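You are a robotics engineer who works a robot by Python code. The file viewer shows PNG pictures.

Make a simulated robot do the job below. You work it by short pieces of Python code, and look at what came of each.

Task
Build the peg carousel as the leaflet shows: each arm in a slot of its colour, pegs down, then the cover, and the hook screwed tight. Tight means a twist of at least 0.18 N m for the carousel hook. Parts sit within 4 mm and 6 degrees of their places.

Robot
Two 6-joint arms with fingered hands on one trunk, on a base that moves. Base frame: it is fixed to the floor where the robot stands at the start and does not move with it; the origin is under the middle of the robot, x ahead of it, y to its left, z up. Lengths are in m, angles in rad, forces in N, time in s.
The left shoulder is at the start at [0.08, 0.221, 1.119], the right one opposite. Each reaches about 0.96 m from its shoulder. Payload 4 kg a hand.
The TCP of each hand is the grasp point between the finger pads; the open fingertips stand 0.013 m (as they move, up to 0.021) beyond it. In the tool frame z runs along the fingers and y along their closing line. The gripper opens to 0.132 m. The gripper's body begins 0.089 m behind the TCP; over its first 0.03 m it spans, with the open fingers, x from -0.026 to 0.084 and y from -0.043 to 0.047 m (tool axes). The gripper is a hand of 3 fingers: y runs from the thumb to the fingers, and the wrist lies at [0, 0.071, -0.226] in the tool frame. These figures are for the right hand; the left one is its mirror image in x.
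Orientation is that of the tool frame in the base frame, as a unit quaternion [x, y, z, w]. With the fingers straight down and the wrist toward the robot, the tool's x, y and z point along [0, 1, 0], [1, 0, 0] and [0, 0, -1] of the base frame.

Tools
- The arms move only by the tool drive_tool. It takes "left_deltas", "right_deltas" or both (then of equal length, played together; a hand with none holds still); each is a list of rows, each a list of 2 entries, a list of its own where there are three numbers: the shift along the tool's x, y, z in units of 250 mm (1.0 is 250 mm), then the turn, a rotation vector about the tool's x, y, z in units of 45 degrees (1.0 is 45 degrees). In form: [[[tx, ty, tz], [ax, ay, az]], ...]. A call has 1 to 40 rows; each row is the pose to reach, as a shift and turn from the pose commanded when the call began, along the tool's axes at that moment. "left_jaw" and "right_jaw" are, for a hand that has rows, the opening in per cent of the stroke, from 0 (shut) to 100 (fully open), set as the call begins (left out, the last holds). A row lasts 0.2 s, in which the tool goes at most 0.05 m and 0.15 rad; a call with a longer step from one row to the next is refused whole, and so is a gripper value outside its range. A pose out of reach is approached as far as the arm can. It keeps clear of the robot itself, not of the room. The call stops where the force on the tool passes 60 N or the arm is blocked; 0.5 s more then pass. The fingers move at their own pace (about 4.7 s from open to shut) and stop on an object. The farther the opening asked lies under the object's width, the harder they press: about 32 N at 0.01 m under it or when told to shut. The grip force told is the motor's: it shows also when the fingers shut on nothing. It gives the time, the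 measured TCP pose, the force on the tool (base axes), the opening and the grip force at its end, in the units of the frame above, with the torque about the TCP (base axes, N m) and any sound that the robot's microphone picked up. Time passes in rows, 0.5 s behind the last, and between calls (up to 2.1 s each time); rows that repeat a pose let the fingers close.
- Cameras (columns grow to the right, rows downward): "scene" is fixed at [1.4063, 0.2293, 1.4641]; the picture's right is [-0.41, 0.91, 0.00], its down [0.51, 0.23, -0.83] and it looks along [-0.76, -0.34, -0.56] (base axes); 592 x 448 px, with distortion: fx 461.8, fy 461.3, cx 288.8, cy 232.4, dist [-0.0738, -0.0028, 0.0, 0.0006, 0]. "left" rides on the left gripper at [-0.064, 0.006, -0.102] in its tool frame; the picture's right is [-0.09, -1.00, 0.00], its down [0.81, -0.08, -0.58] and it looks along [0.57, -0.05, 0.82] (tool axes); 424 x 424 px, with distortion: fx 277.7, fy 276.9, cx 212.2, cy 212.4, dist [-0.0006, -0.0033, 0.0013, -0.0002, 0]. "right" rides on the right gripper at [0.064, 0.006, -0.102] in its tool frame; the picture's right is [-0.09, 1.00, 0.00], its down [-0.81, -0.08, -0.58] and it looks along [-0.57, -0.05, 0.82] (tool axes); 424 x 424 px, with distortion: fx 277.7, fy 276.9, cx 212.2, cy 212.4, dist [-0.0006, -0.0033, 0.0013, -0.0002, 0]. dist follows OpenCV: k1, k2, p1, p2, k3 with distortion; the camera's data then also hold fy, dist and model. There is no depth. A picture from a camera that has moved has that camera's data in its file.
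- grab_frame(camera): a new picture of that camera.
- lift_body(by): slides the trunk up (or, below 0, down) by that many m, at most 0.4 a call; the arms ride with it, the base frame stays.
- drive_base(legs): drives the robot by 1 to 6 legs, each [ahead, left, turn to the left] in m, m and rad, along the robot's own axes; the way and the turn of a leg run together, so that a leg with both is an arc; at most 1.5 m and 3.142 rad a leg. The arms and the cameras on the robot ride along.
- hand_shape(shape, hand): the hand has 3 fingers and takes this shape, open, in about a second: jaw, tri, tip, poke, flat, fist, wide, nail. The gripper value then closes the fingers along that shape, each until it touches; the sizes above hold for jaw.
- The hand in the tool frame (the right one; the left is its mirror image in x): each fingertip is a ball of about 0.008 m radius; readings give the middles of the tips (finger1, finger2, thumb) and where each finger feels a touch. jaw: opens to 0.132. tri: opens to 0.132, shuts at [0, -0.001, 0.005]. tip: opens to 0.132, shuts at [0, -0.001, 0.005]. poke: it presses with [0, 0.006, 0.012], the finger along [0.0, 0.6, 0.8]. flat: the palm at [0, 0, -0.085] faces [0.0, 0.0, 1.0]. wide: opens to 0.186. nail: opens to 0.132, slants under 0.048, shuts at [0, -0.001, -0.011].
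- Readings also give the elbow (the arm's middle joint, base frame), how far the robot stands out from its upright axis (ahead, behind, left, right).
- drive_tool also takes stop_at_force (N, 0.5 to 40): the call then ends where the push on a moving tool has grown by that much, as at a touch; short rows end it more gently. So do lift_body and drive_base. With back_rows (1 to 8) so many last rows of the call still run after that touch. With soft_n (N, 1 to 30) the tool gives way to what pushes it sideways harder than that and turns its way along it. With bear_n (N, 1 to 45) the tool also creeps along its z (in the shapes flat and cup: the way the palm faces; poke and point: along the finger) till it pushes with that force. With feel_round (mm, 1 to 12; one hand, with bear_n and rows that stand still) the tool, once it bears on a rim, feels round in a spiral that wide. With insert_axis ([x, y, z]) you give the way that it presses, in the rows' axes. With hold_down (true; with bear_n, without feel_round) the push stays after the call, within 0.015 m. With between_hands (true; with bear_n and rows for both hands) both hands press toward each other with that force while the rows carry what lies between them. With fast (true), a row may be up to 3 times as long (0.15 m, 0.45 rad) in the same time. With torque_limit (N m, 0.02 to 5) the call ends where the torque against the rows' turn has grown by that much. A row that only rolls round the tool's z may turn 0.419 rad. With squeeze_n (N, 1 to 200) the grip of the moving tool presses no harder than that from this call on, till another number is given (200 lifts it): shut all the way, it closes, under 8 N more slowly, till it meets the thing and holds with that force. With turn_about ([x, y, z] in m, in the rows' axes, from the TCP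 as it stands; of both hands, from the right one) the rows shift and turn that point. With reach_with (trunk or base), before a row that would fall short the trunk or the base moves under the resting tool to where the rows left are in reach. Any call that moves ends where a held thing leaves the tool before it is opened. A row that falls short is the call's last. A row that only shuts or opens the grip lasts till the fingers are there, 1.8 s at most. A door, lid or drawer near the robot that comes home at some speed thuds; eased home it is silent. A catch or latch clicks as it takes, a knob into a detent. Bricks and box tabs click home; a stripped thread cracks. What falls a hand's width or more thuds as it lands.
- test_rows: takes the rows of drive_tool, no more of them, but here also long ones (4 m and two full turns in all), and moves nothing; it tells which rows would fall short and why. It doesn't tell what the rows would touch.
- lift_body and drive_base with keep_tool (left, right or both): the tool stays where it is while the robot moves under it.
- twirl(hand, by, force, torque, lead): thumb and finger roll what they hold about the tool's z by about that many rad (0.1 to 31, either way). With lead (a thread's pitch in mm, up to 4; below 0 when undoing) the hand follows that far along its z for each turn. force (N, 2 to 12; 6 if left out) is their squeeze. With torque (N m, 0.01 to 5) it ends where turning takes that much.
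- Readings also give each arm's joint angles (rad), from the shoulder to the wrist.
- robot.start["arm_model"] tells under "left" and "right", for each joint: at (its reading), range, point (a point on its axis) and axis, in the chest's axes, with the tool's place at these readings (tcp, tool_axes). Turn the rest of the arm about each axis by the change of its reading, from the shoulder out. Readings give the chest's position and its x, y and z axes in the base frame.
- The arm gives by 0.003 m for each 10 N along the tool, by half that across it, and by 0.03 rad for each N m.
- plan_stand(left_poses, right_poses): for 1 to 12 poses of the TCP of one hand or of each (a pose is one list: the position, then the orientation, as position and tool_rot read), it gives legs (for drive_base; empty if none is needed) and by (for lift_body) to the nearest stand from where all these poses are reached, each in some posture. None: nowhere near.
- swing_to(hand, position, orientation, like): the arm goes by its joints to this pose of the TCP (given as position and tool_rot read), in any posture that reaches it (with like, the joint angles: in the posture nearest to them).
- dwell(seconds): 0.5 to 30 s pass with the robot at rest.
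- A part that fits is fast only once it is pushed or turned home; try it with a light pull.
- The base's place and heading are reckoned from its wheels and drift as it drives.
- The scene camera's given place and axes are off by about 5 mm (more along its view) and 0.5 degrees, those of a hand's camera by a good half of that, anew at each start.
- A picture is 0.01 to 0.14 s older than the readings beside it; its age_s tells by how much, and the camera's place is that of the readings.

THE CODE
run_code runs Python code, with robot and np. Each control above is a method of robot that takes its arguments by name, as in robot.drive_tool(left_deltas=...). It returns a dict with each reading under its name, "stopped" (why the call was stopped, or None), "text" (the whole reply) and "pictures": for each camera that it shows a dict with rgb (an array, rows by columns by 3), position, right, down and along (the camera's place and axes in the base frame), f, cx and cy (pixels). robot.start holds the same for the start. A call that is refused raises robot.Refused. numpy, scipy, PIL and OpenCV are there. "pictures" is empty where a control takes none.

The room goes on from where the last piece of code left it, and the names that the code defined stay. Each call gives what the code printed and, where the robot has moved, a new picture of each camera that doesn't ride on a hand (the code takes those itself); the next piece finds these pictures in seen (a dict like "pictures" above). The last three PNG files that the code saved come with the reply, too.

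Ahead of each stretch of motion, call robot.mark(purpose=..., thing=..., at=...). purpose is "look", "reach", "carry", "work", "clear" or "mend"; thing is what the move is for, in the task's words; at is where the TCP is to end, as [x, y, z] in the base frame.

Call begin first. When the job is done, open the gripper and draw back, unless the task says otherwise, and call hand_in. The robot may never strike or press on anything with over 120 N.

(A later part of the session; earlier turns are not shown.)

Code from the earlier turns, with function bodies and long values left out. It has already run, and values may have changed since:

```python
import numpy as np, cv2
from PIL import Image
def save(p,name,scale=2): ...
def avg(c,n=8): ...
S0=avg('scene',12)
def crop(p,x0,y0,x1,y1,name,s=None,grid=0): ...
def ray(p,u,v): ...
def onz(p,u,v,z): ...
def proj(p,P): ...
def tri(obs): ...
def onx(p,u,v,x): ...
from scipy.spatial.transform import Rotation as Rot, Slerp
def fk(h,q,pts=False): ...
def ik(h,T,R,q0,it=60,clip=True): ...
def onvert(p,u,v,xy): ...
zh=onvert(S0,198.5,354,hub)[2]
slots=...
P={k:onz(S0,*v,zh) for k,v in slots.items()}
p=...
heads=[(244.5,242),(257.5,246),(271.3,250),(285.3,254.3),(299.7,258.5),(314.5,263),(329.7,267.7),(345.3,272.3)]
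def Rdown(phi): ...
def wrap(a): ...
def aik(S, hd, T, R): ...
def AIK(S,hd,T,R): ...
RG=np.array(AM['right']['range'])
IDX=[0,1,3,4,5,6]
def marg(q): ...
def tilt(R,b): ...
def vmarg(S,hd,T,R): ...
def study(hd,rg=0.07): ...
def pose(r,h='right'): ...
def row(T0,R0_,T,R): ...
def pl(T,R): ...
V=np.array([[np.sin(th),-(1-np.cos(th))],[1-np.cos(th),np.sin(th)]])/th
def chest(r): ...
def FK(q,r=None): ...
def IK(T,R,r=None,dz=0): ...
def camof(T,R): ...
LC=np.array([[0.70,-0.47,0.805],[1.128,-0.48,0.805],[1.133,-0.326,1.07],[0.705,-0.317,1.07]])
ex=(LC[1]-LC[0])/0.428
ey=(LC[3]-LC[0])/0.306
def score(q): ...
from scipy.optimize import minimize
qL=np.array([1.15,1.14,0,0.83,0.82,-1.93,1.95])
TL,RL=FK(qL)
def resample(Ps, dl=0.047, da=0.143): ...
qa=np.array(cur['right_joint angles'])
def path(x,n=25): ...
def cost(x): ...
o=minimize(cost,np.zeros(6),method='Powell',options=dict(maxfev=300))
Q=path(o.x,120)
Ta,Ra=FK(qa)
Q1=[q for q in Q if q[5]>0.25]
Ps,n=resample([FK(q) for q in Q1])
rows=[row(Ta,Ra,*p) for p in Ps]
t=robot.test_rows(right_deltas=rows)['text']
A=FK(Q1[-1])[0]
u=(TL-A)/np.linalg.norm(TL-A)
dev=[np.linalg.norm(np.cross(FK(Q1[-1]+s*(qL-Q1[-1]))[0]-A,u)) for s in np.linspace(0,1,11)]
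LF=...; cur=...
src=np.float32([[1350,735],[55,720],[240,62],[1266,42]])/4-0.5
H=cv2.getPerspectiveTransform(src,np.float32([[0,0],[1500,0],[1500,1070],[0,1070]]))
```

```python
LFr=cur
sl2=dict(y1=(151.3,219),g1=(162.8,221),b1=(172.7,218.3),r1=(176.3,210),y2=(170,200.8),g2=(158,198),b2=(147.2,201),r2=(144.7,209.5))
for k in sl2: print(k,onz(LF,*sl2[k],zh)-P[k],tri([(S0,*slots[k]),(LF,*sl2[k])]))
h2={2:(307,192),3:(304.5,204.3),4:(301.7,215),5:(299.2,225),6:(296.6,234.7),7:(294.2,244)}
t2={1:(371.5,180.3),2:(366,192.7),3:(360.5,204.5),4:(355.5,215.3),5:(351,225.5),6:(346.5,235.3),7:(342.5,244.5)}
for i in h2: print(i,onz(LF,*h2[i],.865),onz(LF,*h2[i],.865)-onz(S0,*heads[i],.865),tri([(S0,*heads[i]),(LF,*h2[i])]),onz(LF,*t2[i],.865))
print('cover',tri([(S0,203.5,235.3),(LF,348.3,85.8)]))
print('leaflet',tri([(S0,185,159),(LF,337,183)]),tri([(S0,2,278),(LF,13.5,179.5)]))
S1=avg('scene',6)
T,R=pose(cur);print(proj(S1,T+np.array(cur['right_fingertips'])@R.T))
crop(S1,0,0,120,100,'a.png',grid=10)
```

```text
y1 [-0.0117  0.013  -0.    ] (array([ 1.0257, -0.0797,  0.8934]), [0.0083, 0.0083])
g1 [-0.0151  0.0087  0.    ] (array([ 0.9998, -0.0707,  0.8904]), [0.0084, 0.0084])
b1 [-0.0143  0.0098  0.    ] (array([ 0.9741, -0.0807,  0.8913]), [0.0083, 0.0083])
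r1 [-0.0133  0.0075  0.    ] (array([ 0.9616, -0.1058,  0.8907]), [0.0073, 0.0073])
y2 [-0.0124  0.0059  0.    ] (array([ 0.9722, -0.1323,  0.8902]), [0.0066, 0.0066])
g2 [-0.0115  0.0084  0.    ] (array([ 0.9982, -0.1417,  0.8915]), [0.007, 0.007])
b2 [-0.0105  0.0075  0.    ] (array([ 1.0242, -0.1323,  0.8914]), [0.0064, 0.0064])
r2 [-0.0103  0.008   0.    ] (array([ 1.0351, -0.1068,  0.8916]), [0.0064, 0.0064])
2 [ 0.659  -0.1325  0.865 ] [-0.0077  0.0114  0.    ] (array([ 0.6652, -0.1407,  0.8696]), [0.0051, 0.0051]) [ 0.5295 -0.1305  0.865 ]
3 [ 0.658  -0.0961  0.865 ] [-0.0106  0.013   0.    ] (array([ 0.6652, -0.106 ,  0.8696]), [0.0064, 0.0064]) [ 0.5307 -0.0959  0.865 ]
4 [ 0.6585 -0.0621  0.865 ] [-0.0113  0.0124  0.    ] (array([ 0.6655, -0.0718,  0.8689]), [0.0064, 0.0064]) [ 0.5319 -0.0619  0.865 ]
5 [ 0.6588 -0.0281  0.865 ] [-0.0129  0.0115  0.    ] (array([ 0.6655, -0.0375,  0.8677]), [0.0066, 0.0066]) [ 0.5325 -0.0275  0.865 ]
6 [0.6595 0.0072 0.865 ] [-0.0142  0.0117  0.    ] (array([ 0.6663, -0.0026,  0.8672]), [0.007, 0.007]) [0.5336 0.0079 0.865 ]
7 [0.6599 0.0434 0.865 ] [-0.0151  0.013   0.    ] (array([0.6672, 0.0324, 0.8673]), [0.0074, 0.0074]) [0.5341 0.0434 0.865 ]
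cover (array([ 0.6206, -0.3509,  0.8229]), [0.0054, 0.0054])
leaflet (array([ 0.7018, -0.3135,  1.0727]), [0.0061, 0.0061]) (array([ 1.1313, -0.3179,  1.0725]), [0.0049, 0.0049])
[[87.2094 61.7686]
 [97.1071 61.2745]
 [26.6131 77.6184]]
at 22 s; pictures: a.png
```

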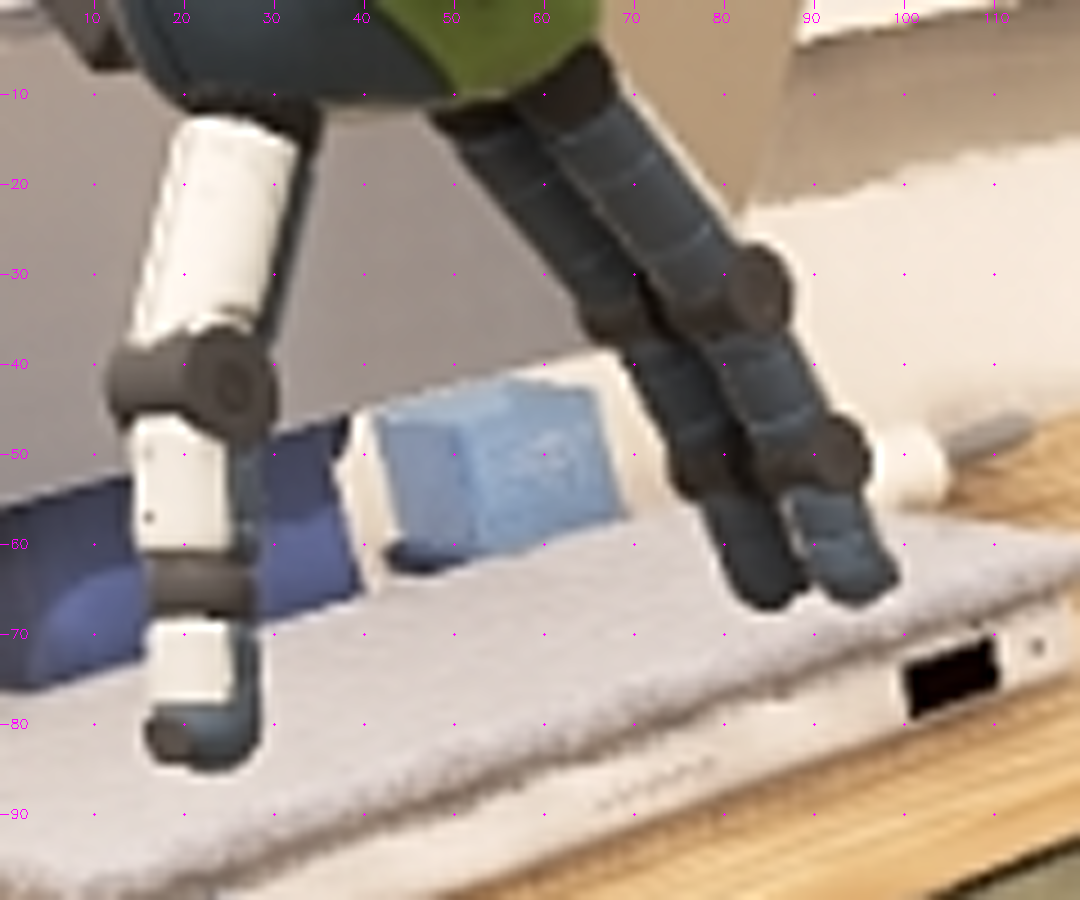

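```python
def mq(q):
    return -1 if q is None else min(np.minimum(q-RG[:,0],RG[:,1]-q)[[0,1,4,5,6]].min(),(q[3]-0.2116-0.1))
def feas(T,R,m=0.03,piv=np.zeros(3)):
    for b in np.arange(0,35,0.25):
        R2=tilt(R,-b);T2=np.array(T)+R@piv-R2@piv;q=IK(T2,R2)
        if q is not None and 2.007+q[5]>=m:return T2,R2,b
    return np.array(T,float),R,None
from scipy.interpolate import PchipInterpolator
CMD=None;LOG=[]
def show(r):
    T,R=pose(r);print('t',r['clock'],'stop',r['stopped'],'T',T,'phi',round(np.degrees(np.arctan2(R[1,1],R[0,1])),2),'z',R[:,2],'F',r['right_force'],'M',r['right_torque'],'open',r['right_opening'],'grip',r['right_grip_force'],'q',r['right_joint angles'],'chest z',r['chest position'][2])
    base=set(robot.start.keys())
    for k in r:
        if k not in base:print('   ',k,':',r[k])
def run(Ps,hold=0,test=True,raw=False,dl=0.047,da=0.143,**kw):
    # Ps: list of poses (dense), starting from the commanded pose
    global cur,CMD
    if not raw: Ps,_=resample([CMD]+list(Ps),dl,da)
    Ps=list(Ps)+[Ps[-1]]*hold
    while Ps:
        part,Ps=Ps[:40],Ps[40:]
        rows=[row(*CMD,*p) for p in part]
        if test:
            t=robot.test_rows(right_deltas=rows)['text']
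            if not t.startswith('every'):print(t);raise RuntimeError('short')
        cur=robot.drive_tool(right_deltas=rows,**kw);LOG.append(cur)
        if cur['stopped']: CMD=pose(cur);break
        CMD=part[-1]
    show(cur);return cur
def phiof(R): return np.degrees(np.arctan2(R[1,0],R[0,0]))-90
def way(pts,phis,s=None,n=60,m=0.04,Rend=None):
    # smooth way from CMD through pts with yaw phis (start yaw first), tilting only as far as the wrist needs
    P_=np.array([CMD[0]]+[np.array(p,float) for p in pts])
    if s is None: s=np.r_[0,np.cumsum(np.maximum(np.linalg.norm(np.diff(P_,axis=0),axis=1),1e-4)**0.7)]
    u=np.linspace(0,s[-1],n+1);X=PchipInterpolator(s,P_)(u);ph=PchipInterpolator(s,phis)(u)
    e0=Rot.from_matrix(Rdown(phis[0]).T@CMD[1]).as_rotvec();assert np.linalg.norm(e0)<0.7,e0
    e1=np.zeros(3) if Rend is None else Rot.from_matrix(Rdown(phis[-1]).T@Rend).as_rotvec()
    out=[];bs=[]
    for x,p,w in zip(X[1:],ph[1:],u[1:]/s[-1]):
        mm=m if Rend is None else min(m,-0.03+0.7*(1-w))
        T,R,b=feas(x,Rdown(p)@Rot.from_rotvec(e0*(1-w)+e1*w).as_matrix(),min(mm,-0.01+0.7*w));out.append((T,R));bs.append(b)
    assert None not in bs,bs
    print('tilt max',max(bs),'end',bs[-1],'margin',round(min(mq(IK(*p)) for p in out),3))
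    return out
robot.mark(purpose='reach',thing='first red arm',at=[0.61,-0.135,0.87])
cur=robot.lift_body(by=0.067);show(cur);CMD=pose(cur)
p0=phiof(CMD[1]);print(p0)
W=way([(0.70,-0.24,1.19),(0.615,-0.14,0.99),(0.612,-0.135,0.94)],[p0,-130,-93,-90])
run(W,dl=0.035,right_jaw=20)
V=[]
def snap(n=6):
    p=avg('right',n);p['T'],p['R']=pose(cur);p['tips']=np.array(cur['right_fingertips']);V.append(p);print('view',len(V)-1);return p
p=snap();crop(p,0,0,424,424,'a.png',s=3,grid=20)
```

```text
t 22.9 stop None T [ 0.8426 -0.4487  1.3426] phi -176.95 z [ 0.0532  0.1173 -0.9917] F [0.5, -0.1, 0.6] M [-0.01, 0.04, -0.04] open 0.1317 grip 0.1 q [1.154, 1.133, 0.0, 0.857, 0.833, -1.943, 1.96] chest z 1.5834
-176.5526131481348
Traceback (most recent call last):
  File "code17", line 49, in <module>
    W=way([(0.70,-0.24,1.19),(0.615,-0.14,0.99),(0.612,-0.135,0.94)],[p0,-130,-93,-90])
  File "code17", line 43, in way
    assert None not in bs,bs
           ^^^^^^^^^^^^^^
AssertionError: [np.float64(0.0), None, None, None, None, None, None, None, None, None, None, None, None, None, None, None, None, None, None, None, None, None, None, None, None, None, None, None, None, None, None, None, None, None, None, None, None, None, None, None, None, None, None, None, None, np.float64(33.75), np.float64(32.5), np.float64(31.25), np.float64(30.0), np.float64(28.75), np.float64(27.5), np.float64(26.5), np.float64(25.25), np.float64(24.25), np.float64(23.0), np.float64(22.0), np.float64(21.0), np.float64(20.0), np.float64(19.0), np.float64(18.0)]
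at 23 s; pictures: scene
```

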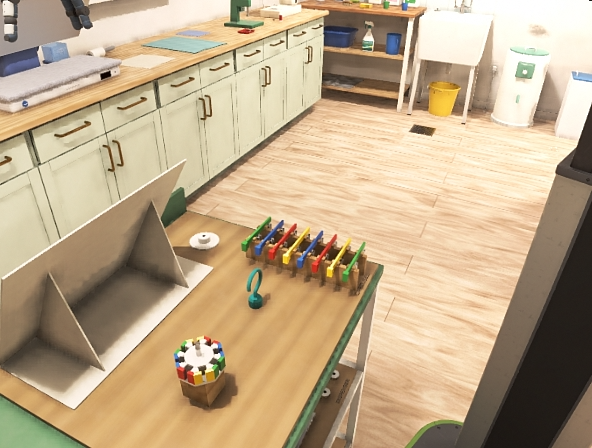

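```python
def m6(T,R,**k):
    q=IK(T,R,**k);return np.nan if q is None else 2.007+q[5]
ys=-0.135+0.035*(np.arange(8)-2)
for y in ys: print(round(y,3),np.round([m6((0.612,y,z),Rdown(-90.5)) for z in [0.866,0.88,0.9,0.92,0.94]],3),IK((0.612,y,.866),Rdown(-90.5)))
hb=np.array([0.996,-0.102])
for D in range(-135,226,45):
    a=np.radians(179+D);xy=hb+0.075*np.array([np.cos(a),np.sin(a)])
    print(D,np.round([m6((*xy,z),Rdown(-91+D)) for z in [0.888,0.9,0.912,0.925,0.94]],3),IK((*xy,.89),Rdown(-91+D)))
print(cur['trunk travel left (down, up)'],FK(cur['right_joint angles'])[0],IK(*pose(cur)))
```

```text
-0.205 [ 0.139  0.076 -0.004 -0.076 -0.143] [ 1.4226  0.4215  0.      0.7592 -0.1282 -1.8681 -0.189 ]
-0.17 [ 0.069  0.017 -0.054 -0.12  -0.183] [ 1.4381  0.2874  0.      0.9656 -0.1418 -1.9378 -0.2145]
-0.135 [ 0.028 -0.019 -0.085 -0.147 -0.208] [ 1.456   0.1749  0.      1.1219 -0.1566 -1.9785 -0.2399]
-0.1 [ 0.005 -0.04  -0.102 -0.162 -0.221] [ 1.4771  0.0734  0.      1.2501 -0.1729 -2.0015 -0.2667]
-0.065 [-0.004 -0.047 -0.107 -0.166 -0.224] [ 1.5022 -0.0213  0.      1.3588 -0.1911 -2.0109 -0.2959]
-0.03 [-0.002 -0.043 -0.102 -0.159 -0.216] [ 1.5325 -0.1113  0.      1.4525 -0.2119 -2.0086 -0.3287]
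0.005 [ 0.012 -0.029 -0.085 -0.141 -0.197] [ 1.5698 -0.1977  0.      1.5335 -0.2361 -1.9953 -0.3664]
0.04 [ 0.036 -0.003 -0.058 -0.113 -0.167] [ 1.6166 -0.2808  0.      1.6033 -0.265  -1.9712 -0.4109]
-135 [1.28  1.244 1.209 1.17  1.127] [ 0.2621 -0.0443  0.      1.4581 -0.1831 -0.7329 -2.8596]
-90 [1.036 1.007 0.977 0.945 0.908] [ 0.4686 -0.1468  0.      1.5613  0.5917 -0.9758  2.111 ]
-45 [0.418 0.39  0.362 0.332 0.297] [ 0.6776 -0.048   0.      1.4621  0.6776 -1.5936  1.2974]
0 [ 0.036 -0.001 -0.037 -0.076 -0.119] [ 0.713   0.1725  0.      1.2008  0.3582 -1.9773  0.5634]
45 [ 0.051  0.003 -0.042 -0.088 -0.139] [ 0.6196  0.3963  0.      0.8789 -0.1165 -1.9639 -0.1742]
90 [0.304 0.252 0.206 0.161 0.112] [ 0.4727  0.5079  0.      0.6961 -0.4881 -1.7119 -0.7485]
135 [0.59  0.553 0.518 0.482 0.443] [ 0.3252  0.4001  0.      0.8727 -0.7015 -1.423  -1.2826]
180 [0.951 0.92  0.889 0.857 0.819] [ 0.2302  0.1773  0.      1.1943 -0.6731 -1.0608 -1.8904]
225 [1.28  1.244 1.209 1.17  1.127] [ 0.2621 -0.0443  0.      1.4581 -0.1831 -0.7329 -2.8596]
[-0.838, 0.002] [ 0.8394 -0.4478  1.343 ] [ 1.1489  1.137   0.      0.8454  0.8312 -1.9366  1.9586]
at 23 s; pictures: none, as the robot has not moved
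```

```python
def lean(R,bx,gy): return R@Rot.from_rotvec(np.radians([bx,gy,0])).as_matrix()
def sl_(D,rg=0.075):
    a=np.radians(179+D);return hb+rg*np.array([np.cos(a),np.sin(a)])
for name,T,ph in [('pick',(0.612,-0.065,0.866),-90.5),('lift',(0.612,-0.065,0.92),-90.5),('D0',(*sl_(0),0.912),-91),('D45',(*sl_(45),0.912),-46)]:
    print(name)
    for bx in [0,-3,-6,-12]: print('  ',bx,np.round([m6(T,lean(Rdown(ph),bx,g)) for g in [-30,-20,-15,-10,-5,0,5,10,15,20,30]],3))
for dx,dy in [(0,0),(0,0.01),(0,0.02),(0,0.03),(-0.01,0.01),(-0.02,0.01),(0.03,0.04),(0.06,0.05)]:
    d=np.array([dx,dy,0])
    print(dx,dy,np.round([m6(np.array([*sl_(D),z])-d,Rdown(-91+D)) for D,z in [(0,.912),(45,.912),(45,.886),(90,.886)]],3),np.round([m6(np.array([0.612,y,.866])-d,Rdown(-90.5)) for y in ys],3))
print([np.round([m6((*sl_(D,rg),.912),Rdown(-91+D)) for D in (0,45)],3) for rg in (0.06,0.075,0.09,0.11)])
```

```text
pick
   0 [ 0.011  0.013  0.012  0.009  0.003 -0.004 -0.013 -0.022 -0.031 -0.04  -0.047]
   -3 [ 0.048  0.053  0.053  0.05   0.044  0.035  0.025  0.013  0.001 -0.01  -0.025]
   -6 [0.088 0.097 0.097 0.094 0.087 0.077 0.065 0.051 0.036 0.022 0.   ]
   -12 [0.177 0.193 0.195 0.192 0.184 0.171 0.155 0.136 0.115 0.095 0.058]
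lift
   0 [-0.145 -0.143 -0.145 -0.15  -0.157 -0.166 -0.177 -0.188 -0.201 -0.213 -0.233]
   -3 [-0.106 -0.101 -0.103 -0.107 -0.115 -0.125 -0.138 -0.151 -0.166 -0.181 -0.206]
   -6 [-0.063 -0.056 -0.057 -0.062 -0.07  -0.082 -0.096 -0.112 -0.129 -0.146 -0.177]
   -12 [ 0.03   0.043  0.043  0.038  0.028  0.014 -0.004 -0.025 -0.047 -0.07  -0.113]
D0
   0 [-0.064 -0.079 -0.075 -0.065 -0.052 -0.037 -0.022 -0.006  0.009  0.023  0.045]
   -3 [-0.057 -0.061 -0.053 -0.04  -0.024 -0.007  0.011  0.029  0.046  0.061  0.085]
   -6 [-0.045 -0.04  -0.028 -0.012  0.007  0.027  0.047  0.068  0.086  0.103  0.127]
   -12 [-0.011  0.01   0.029  0.051  0.076  0.102  0.128  0.152  0.175  0.194  0.22 ]
D45
   0 [-0.003 -0.023 -0.03  -0.035 -0.039 -0.042 -0.042 -0.04  -0.034 -0.023  0.037]
   -3 [ 0.013 -0.003 -0.009 -0.014 -0.018 -0.022 -0.024 -0.024 -0.022 -0.015  0.021]
   -6 [ 0.035  0.023  0.018  0.013  0.008  0.003 -0.    -0.003 -0.003 -0.     0.022]
   -12 [0.094 0.088 0.084 0.079 0.074 0.067 0.061 0.055 0.049 0.046 0.05 ]
0 0 [-0.037 -0.042  0.06   0.314] [ 0.139  0.069  0.028  0.005 -0.004 -0.002  0.012  0.036]
0 0.01 [-0.034 -0.024  0.082  0.347] [ 0.169  0.085  0.038  0.011 -0.002 -0.003  0.007  0.028]
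0 0.02 [-0.03  -0.005  0.107  0.39 ] [ 0.207  0.104  0.049  0.017 -0.    -0.004  0.003  0.021]
0 0.03 [-0.024  0.017  0.137  0.459] [ 0.262  0.126  0.062  0.024  0.003 -0.004 -0.     0.014]
-0.01 0.01 [-0.023 -0.014  0.096  0.375] [ 0.16   0.079  0.032  0.005 -0.008 -0.009  0.001  0.021]
-0.02 0.01 [-0.011 -0.003  0.112  0.421] [ 0.153  0.073  0.027  0.    -0.013 -0.014 -0.005  0.015]
0.03 0.04 [-0.05   0.01   0.122  0.4  ] [  nan 0.184 0.1   0.054 0.027 0.016 0.018 0.03 ]
0.06 0.05 [-0.07   0.011  0.118  0.388] [  nan 0.282 0.151 0.091 0.058 0.042 0.04  0.05 ]
[array([-0.02 , -0.049]), array([-0.037, -0.042]), array([-0.054, -0.033]), array([-0.074, -0.019])]
at 23 s; pictures: none, as the robot has not moved
```

```python
def handpts(T,R,half=0.075):
    s=[(0.012,half,0.005,.009),(-0.012,half,0.005,.009),(0,-half,0.005,.009),(0,half*.5+.025,-.04,.025),(0,-half*.5-.025,-.04,.015),(0,0,-.115,.05),(0.066,0.006,-.112,.028),(0,.026,-.172,.05),(0,.071,-.226,.06)]
    s=np.array(s);return T+s[:,:3]@R.T,s[:,3]
LCo=LC+[-0.009,0.007,0]
def clear_leaf(T,R,half=0.075):
    Pp,rr=handpts(T,R,half);d=Pp-LCo[0];a=np.clip(d@ex,0,.43);b=np.clip(d@ey,0,.31)
    return (np.linalg.norm(d-np.outer(a,ex)-np.outer(b,ey),axis=1)-rr).min()
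def jway(poses,n=60,s=None):
    # smooth joint-space way from CMD through poses; model errors blended out
    ps=[CMD]+list(poses);Qs=np.array([IK(*p) for p in ps])
    if s is None: s=np.r_[0,np.cumsum(np.linalg.norm(np.diff(Qs,axis=0),axis=1)**.7)]
    eT=np.array([p[0]-FK(q)[0] for p,q in zip(ps,Qs)]);eR=np.array([Rot.from_matrix(p[1]@FK(q)[1].T).as_rotvec() for p,q in zip(ps,Qs)])
    u=np.linspace(0,s[-1],n+1)[1:];f=PchipInterpolator(s,np.hstack([Qs,eT,eR]))(u);out=[]
    for x in f:
        T,R=FK(x[:7]);out.append((T+x[7:10],(Rot.from_rotvec(x[10:])*Rot.from_matrix(R)).as_matrix()))
    out[-1]=(np.array(ps[-1][0],float),ps[-1][1])
    return out
hov=feas((0.612,-0.135,0.915),Rdown(-90),0.02);print(hov[2])
W=jway([hov[:2]])
for T,R in W[::6]:print(T,R[:,2],round(clear_leaf(T,R),3))
qa=IK(*CMD);qb=IK(*hov[:2]);qm=(qa+qb)/2+np.array([0.13,-0.16,0,0.36,0,0,0])
W=jway([FK(qm),hov[:2]])
for T,R in W[::6]:print(T,R[:,2],round(clear_leaf(T,R),3))
```

```text
12.0
[ 0.8358 -0.45    1.3318] [ 0.0406  0.1002 -0.9941] 0.275
[ 0.7953 -0.4529  1.2699] [-0.0312  0.0025 -0.9995] 0.219
[ 0.7565 -0.4472  1.2126] [-0.0928 -0.085  -0.992 ] 0.161
[ 0.7208 -0.4329  1.1597] [-0.1395 -0.1608 -0.9771] 0.106
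[ 0.6893 -0.4105  1.1111] [-0.1681 -0.2235 -0.9601] 0.053
[ 0.6628 -0.3801  1.0667] [-0.1775 -0.2711 -0.946 ] -0.004
[ 0.6417 -0.3422  1.0264] [-0.168  -0.3012 -0.9386] 0.02
[ 0.6263 -0.2972  0.9903] [-0.1415 -0.3111 -0.9398] -0.001
[ 0.6164 -0.2454  0.9587] [-0.1006 -0.2981 -0.9492] 0.043
[ 0.6119 -0.1874  0.9324] [-0.0489 -0.2599 -0.9644] 0.109
[ 0.8313 -0.4511  1.3338] [ 0.0443  0.0893 -0.995 ] 0.277
[ 0.7646 -0.4568  1.2872] [-0.0201 -0.0738 -0.9971] 0.24
[ 0.704  -0.4489  1.2488] [-0.0964 -0.2154 -0.9718] 0.197
[ 0.6539 -0.4298  1.2136] [-0.17   -0.3233 -0.9309] 0.15
[ 0.6178 -0.4023  1.1755] [-0.2252 -0.3914 -0.8923] 0.095
[ 0.5977 -0.3681  1.1277] [-0.2482 -0.4165 -0.8746] 0.044
[ 0.5913 -0.3271  1.0716] [-0.2362 -0.4072 -0.8823] 0.046
[ 0.5907 -0.2817  1.0214] [-0.2006 -0.3881 -0.8995] 0.042
[ 0.595  -0.2327  0.9778] [-0.1435 -0.3514 -0.9252] 0.06
[ 0.6033 -0.1805  0.9406] [-0.0694 -0.2876 -0.9552] 0.117
at 23 s; pictures: none, as the robot has not moved
```

```python
qm=(qa+qb)/2+np.array([0.16,-0.24,0,0.52,0,0,0])
W=jway([FK(qm),hov[:2]])
print(min(clear_leaf(*p) for p in W))
assert min(clear_leaf(*p) for p in W)>0.05
run(W,dl=0.035,da=0.1,right_jaw=20,hold=1)
V=[]
def snap(n=6):
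    p=avg('right',n);p['T'],p['R']=pose(cur);p['tips']=np.array(cur['right_fingertips']);V.append(p);print('view',len(V)-1);return p
p=snap();crop(p,0,0,424,424,'a.png',s=3,grid=20);print(cur['right_fingertips'])
```

```text
0.04871936254012758
Traceback (most recent call last):
  File "code21", line 5, in <module>
    assert min(clear_leaf(*p) for p in W)>0.05
           ^^^^^^^^^^^^^^^^^^^^^^^^^^^^^^^^^^^
AssertionError
at 23 s; pictures: none, as the robot has not moved
```

```python
run(W,dl=0.035,da=0.1,right_jaw=20)
V=[]
def snap(n=6):
    p=avg('right',n);p['T'],p['R']=pose(cur);p['tips']=np.array(cur['right_fingertips']);V.append(p);print('view',len(V)-1);return p
p=snap();crop(p,0,0,424,424,'a.png',s=3,grid=20);print(cur['right_fingertips'])
```

```text
t 28.7 stop None T [ 0.6121 -0.1321  0.9169] phi -90.42 z [-0.0088 -0.2048 -0.9788] F [-0.1, -0.5, 0.8] M [-0.02, -0.01, 0.02] open 0.0269 grip 0.1 q [1.494, -0.005, 0.0, 1.524, -0.14, -1.988, -0.29] chest z 1.5841
    right joints allow a turn about the tool's z of : [3.316, -2.618]
view 0
[[0.0123, 0.0209, 0.0049], [-0.0122, 0.0204, 0.0049], [0.0003, -0.0225, 0.0039]]
at 29 s; pictures: scene, a.png
```

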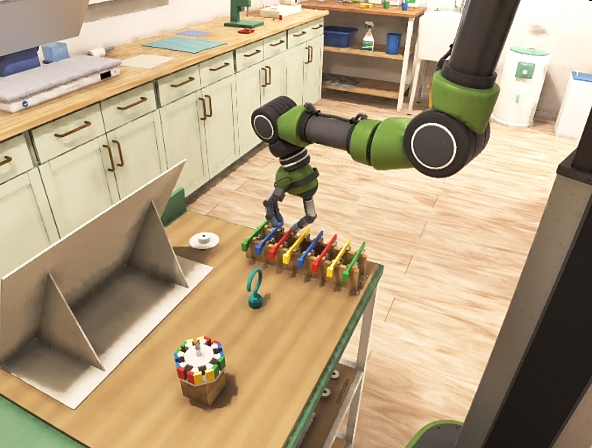

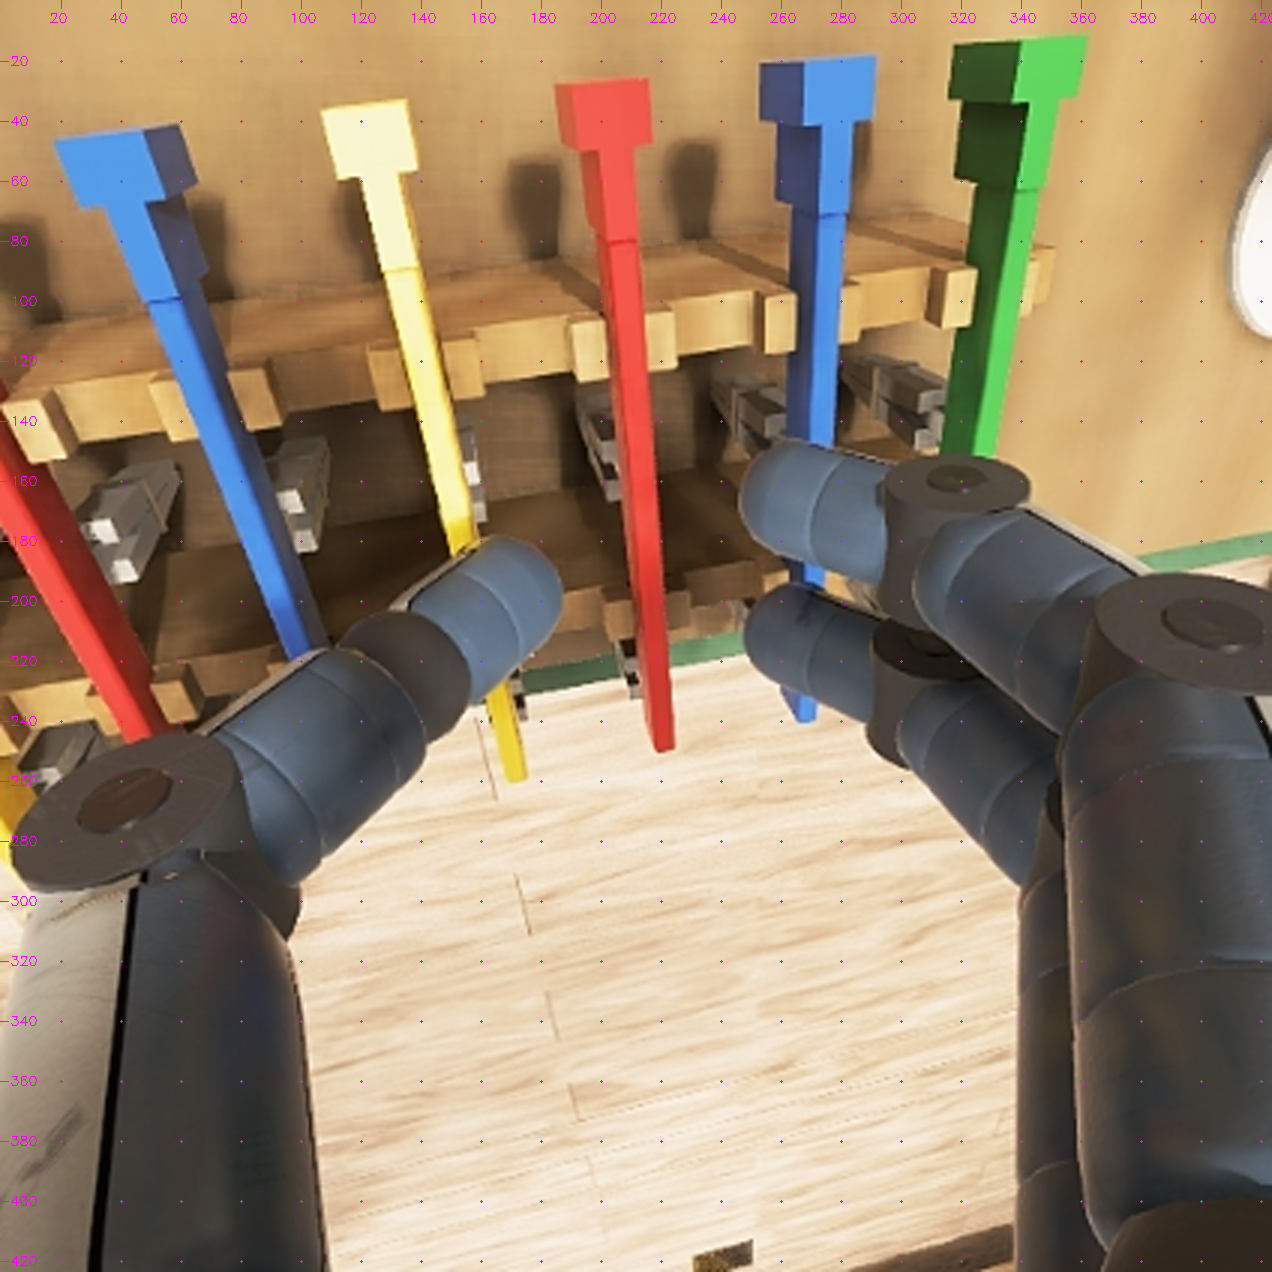

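```python
p=V[0]
crop(p,0,20,150,150,'a.png',s=8,grid=10);crop(p,175,0,370,135,'b.png',s=7,grid=10);crop(p,100,130,350,270,'c.png',s=5,grid=10)
print(proj(p,p['T']+p['tips']@p['R'].T))
print(p['R'].T@(p['position']-p['T']),p['R'].T@np.stack([p['right'],p['down'],p['along']],1))
print(cur['right_tool_rot'],cur['right_position'],repr(p['right']),p['right'][0])
```

```text
[[256.8722 160.4018]
 [255.8612 208.6679]
 [159.7293 194.3524]]
[ 0.0625  0.0068 -0.1024] [[-0.0927 -0.8154 -0.5713]
 [ 0.9957 -0.0763 -0.0526]
 [-0.0007 -0.5738  0.819 ]]
[0.995, -0.004, -0.004, 0.103] [0.6121, -0.1321, 0.9169] array([-0.0998, -0.9736,  0.2053]) -0.0998
at 29 s; pictures: a.png, b.png, c.png
```

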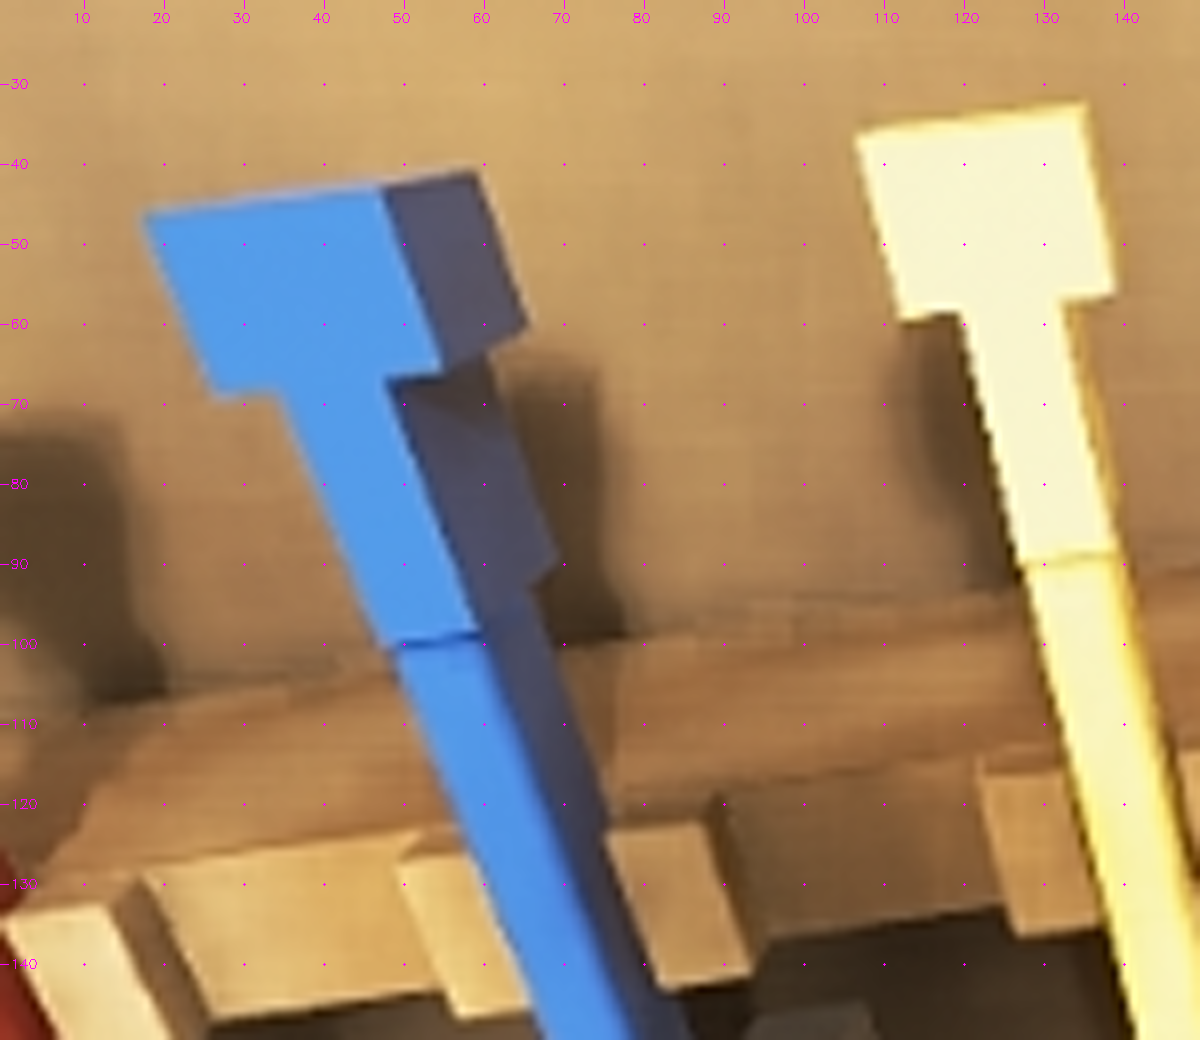

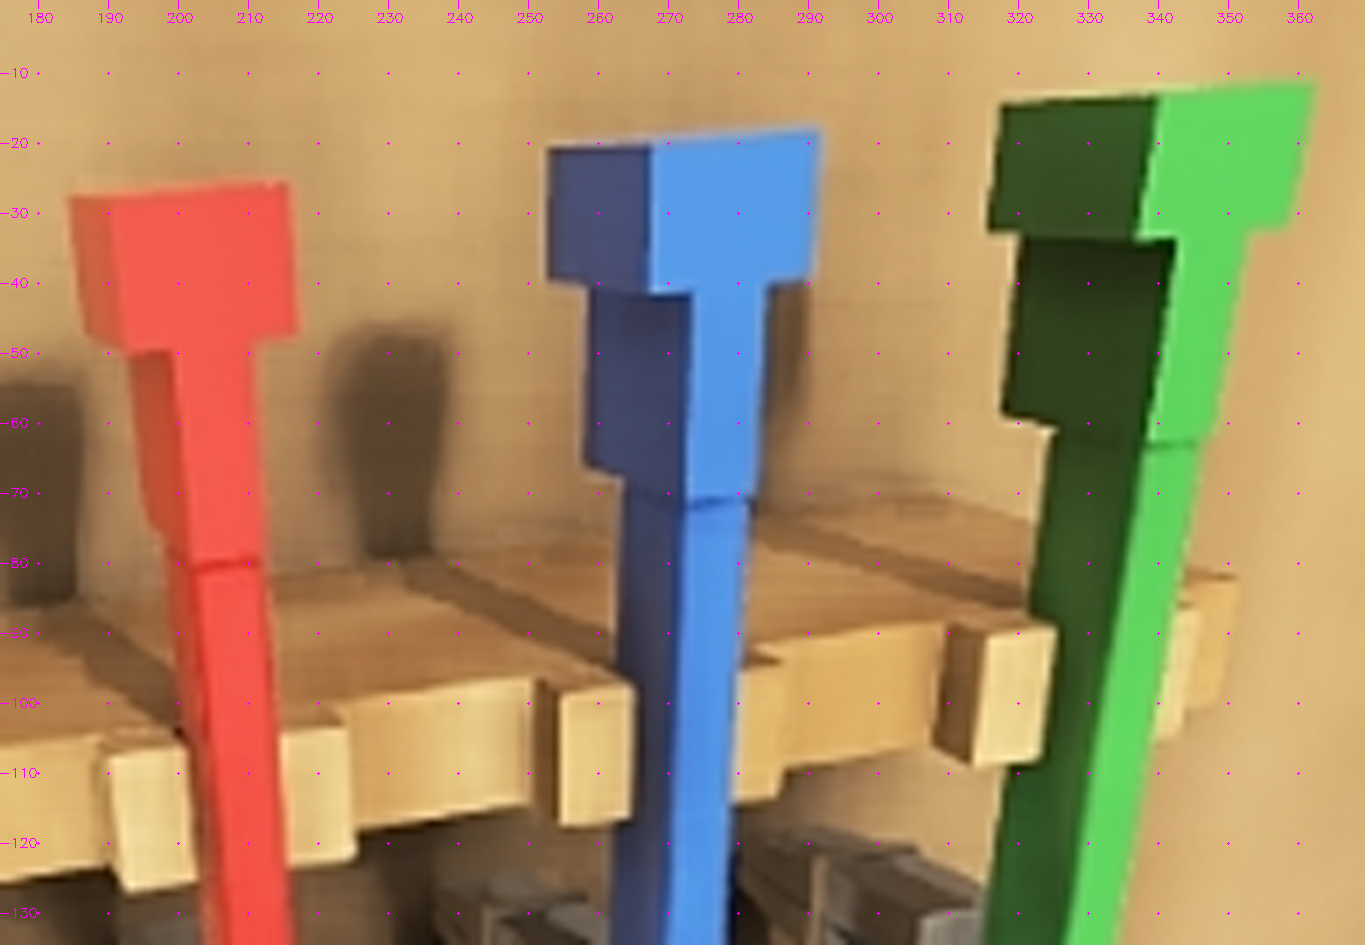

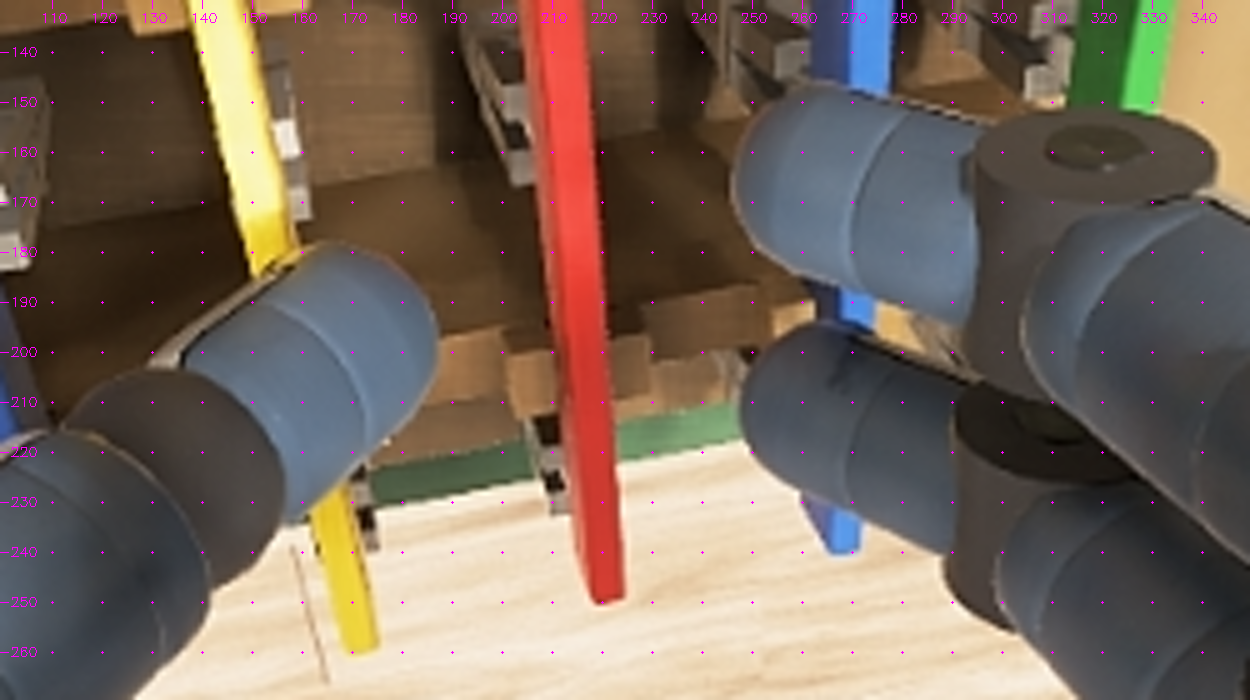

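```python
crop(LF,10,175,90,255,'a.png',s=10,grid=5);crop(LF,350,120,424,230,'b.png',s=10,grid=5)
print(proj(LF,pose(LFr)[0]+np.array(LFr['right_fingertips'])@pose(LFr)[1].T))
HC={4:[(17.2,46.2),(46.8,42.7),(54.8,65.5),(26.2,69.3)],3:[(106.3,36.1),(134.9,32.6),(138.8,56.3),(112,59.6)],2:[(190.1,27.6),(215.6,25.3),(217,47.4),(192.3,50)],1:[(267.6,20.3),(291.8,17.8),(290.2,39.6),(267.2,41.6)],0:[(339.9,13.2),(362.3,11),(358.7,32),(337,34)]}
for z in [0.868,0.872]:
    print(z)
    for i in range(5):
        c=np.array([onz(p,*uv,z) for uv in HC[i]]);print(i,c.mean(0),'w',np.linalg.norm(c[0]-c[1]).round(4),np.linalg.norm(c[2]-c[3]).round(4),'l',np.linalg.norm(c[1]-c[2]).round(4),np.linalg.norm(c[0]-c[3]).round(4))
    for i,k,uv in [(4,1,(58.9,40.8)),(1,0,(252.8,20.7)),(0,0,(317.6,14.5)),(0,3,(315.6,32.5))]: print('bottom',onvert(p,*uv,onz(p,*HC[i][k],z)))
    print('neck',onz(p,202,80.3,z),onz(p,212,79.2,z),'tails',[onz(p,*uv,z-.002) for uv in [(268.3,240),(221.3,250),(172,259.7)]])
    for zz in [z-.012,z-.016]: print('teeth',zz,[onz(p,*uv,zz) for uv in [(315.4,89.5),(254.6,98),(190,106.5),(122,116.3),(49,127),(192.5,127)]])
```

```text
[[387.7799 154.7136]
 [373.2765 203.0068]
 [ 46.0577 207.4676]]
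0.868
0 [ 0.6657 -0.2194  0.868 ] w 0.0121 0.0121 l 0.0088 0.0087
1 [ 0.6665 -0.1823  0.868 ] w 0.0121 0.012 l 0.0089 0.0087
2 [ 0.6673 -0.1451  0.868 ] w 0.0119 0.012 l 0.0088 0.0089
3 [ 0.6681 -0.1081  0.868 ] w 0.0124 0.0121 l 0.0093 0.0091
4 [ 0.6688 -0.0711  0.868 ] w 0.012 0.0121 l 0.0088 0.0088
bottom [ 0.6729 -0.0772  0.847 ]
bottom [ 0.671  -0.1763  0.8465]
bottom [ 0.6702 -0.2134  0.8468]
bottom [ 0.6617 -0.2134  0.8466]
neck [ 0.6494 -0.142   0.868 ] [ 0.6492 -0.1472  0.868 ] tails [array([ 0.5303, -0.1798,  0.866 ]), array([ 0.5307, -0.1426,  0.866 ]), array([ 0.5319, -0.1053,  0.866 ])]
teeth 0.856 [array([ 0.6331, -0.2116,  0.856 ]), array([ 0.6338, -0.1735,  0.856 ]), array([ 0.6347, -0.1355,  0.856 ]), array([ 0.6353, -0.0976,  0.856 ]), array([ 0.6358, -0.0593,  0.856 ]), array([ 0.623 , -0.1352,  0.856 ])]
teeth 0.852 [array([ 0.6321, -0.2139,  0.852 ]), array([ 0.6328, -0.1749,  0.852 ]), array([ 0.6337, -0.1359,  0.852 ]), array([ 0.6343, -0.0971,  0.852 ]), array([ 0.6348, -0.0579,  0.852 ]), array([ 0.6217, -0.1356,  0.852 ])]
0.872
0 [ 0.666  -0.2168  0.872 ] w 0.0118 0.0118 l 0.0086 0.0084
1 [ 0.6667 -0.1806  0.872 ] w 0.0118 0.0117 l 0.0087 0.0084
2 [ 0.6675 -0.1444  0.872 ] w 0.0116 0.0117 l 0.0086 0.0087
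3 [ 0.6683 -0.1084  0.872 ] w 0.0121 0.0118 l 0.009 0.0089
4 [ 0.6689 -0.0723  0.872 ] w 0.0117 0.0118 l 0.0085 0.0086
bottom [ 0.673  -0.0783  0.8516]
bottom [ 0.6711 -0.1748  0.8511]
bottom [ 0.6703 -0.2109  0.8513]
bottom [ 0.6621 -0.2109  0.8511]
neck [ 0.6501 -0.1414  0.872 ] [ 0.6499 -0.1464  0.872 ] tails [array([ 0.5342, -0.1782,  0.87  ]), array([ 0.5345, -0.1419,  0.87  ]), array([ 0.5357, -0.1056,  0.87  ])]
teeth 0.86 [array([ 0.6342, -0.2093,  0.86  ]), array([ 0.6348, -0.1722,  0.86  ]), array([ 0.6357, -0.135 ,  0.86  ]), array([ 0.6363, -0.0981,  0.86  ]), array([ 0.6368, -0.0608,  0.86  ]), array([ 0.6243, -0.1348,  0.86  ])]
teeth 0.856 [array([ 0.6331, -0.2116,  0.856 ]), array([ 0.6338, -0.1735,  0.856 ]), array([ 0.6347, -0.1355,  0.856 ]), array([ 0.6353, -0.0976,  0.856 ]), array([ 0.6358, -0.0593,  0.856 ]), array([ 0.623 , -0.1352,  0.856 ])]
at 29 s; pictures: a.png, b.png
```

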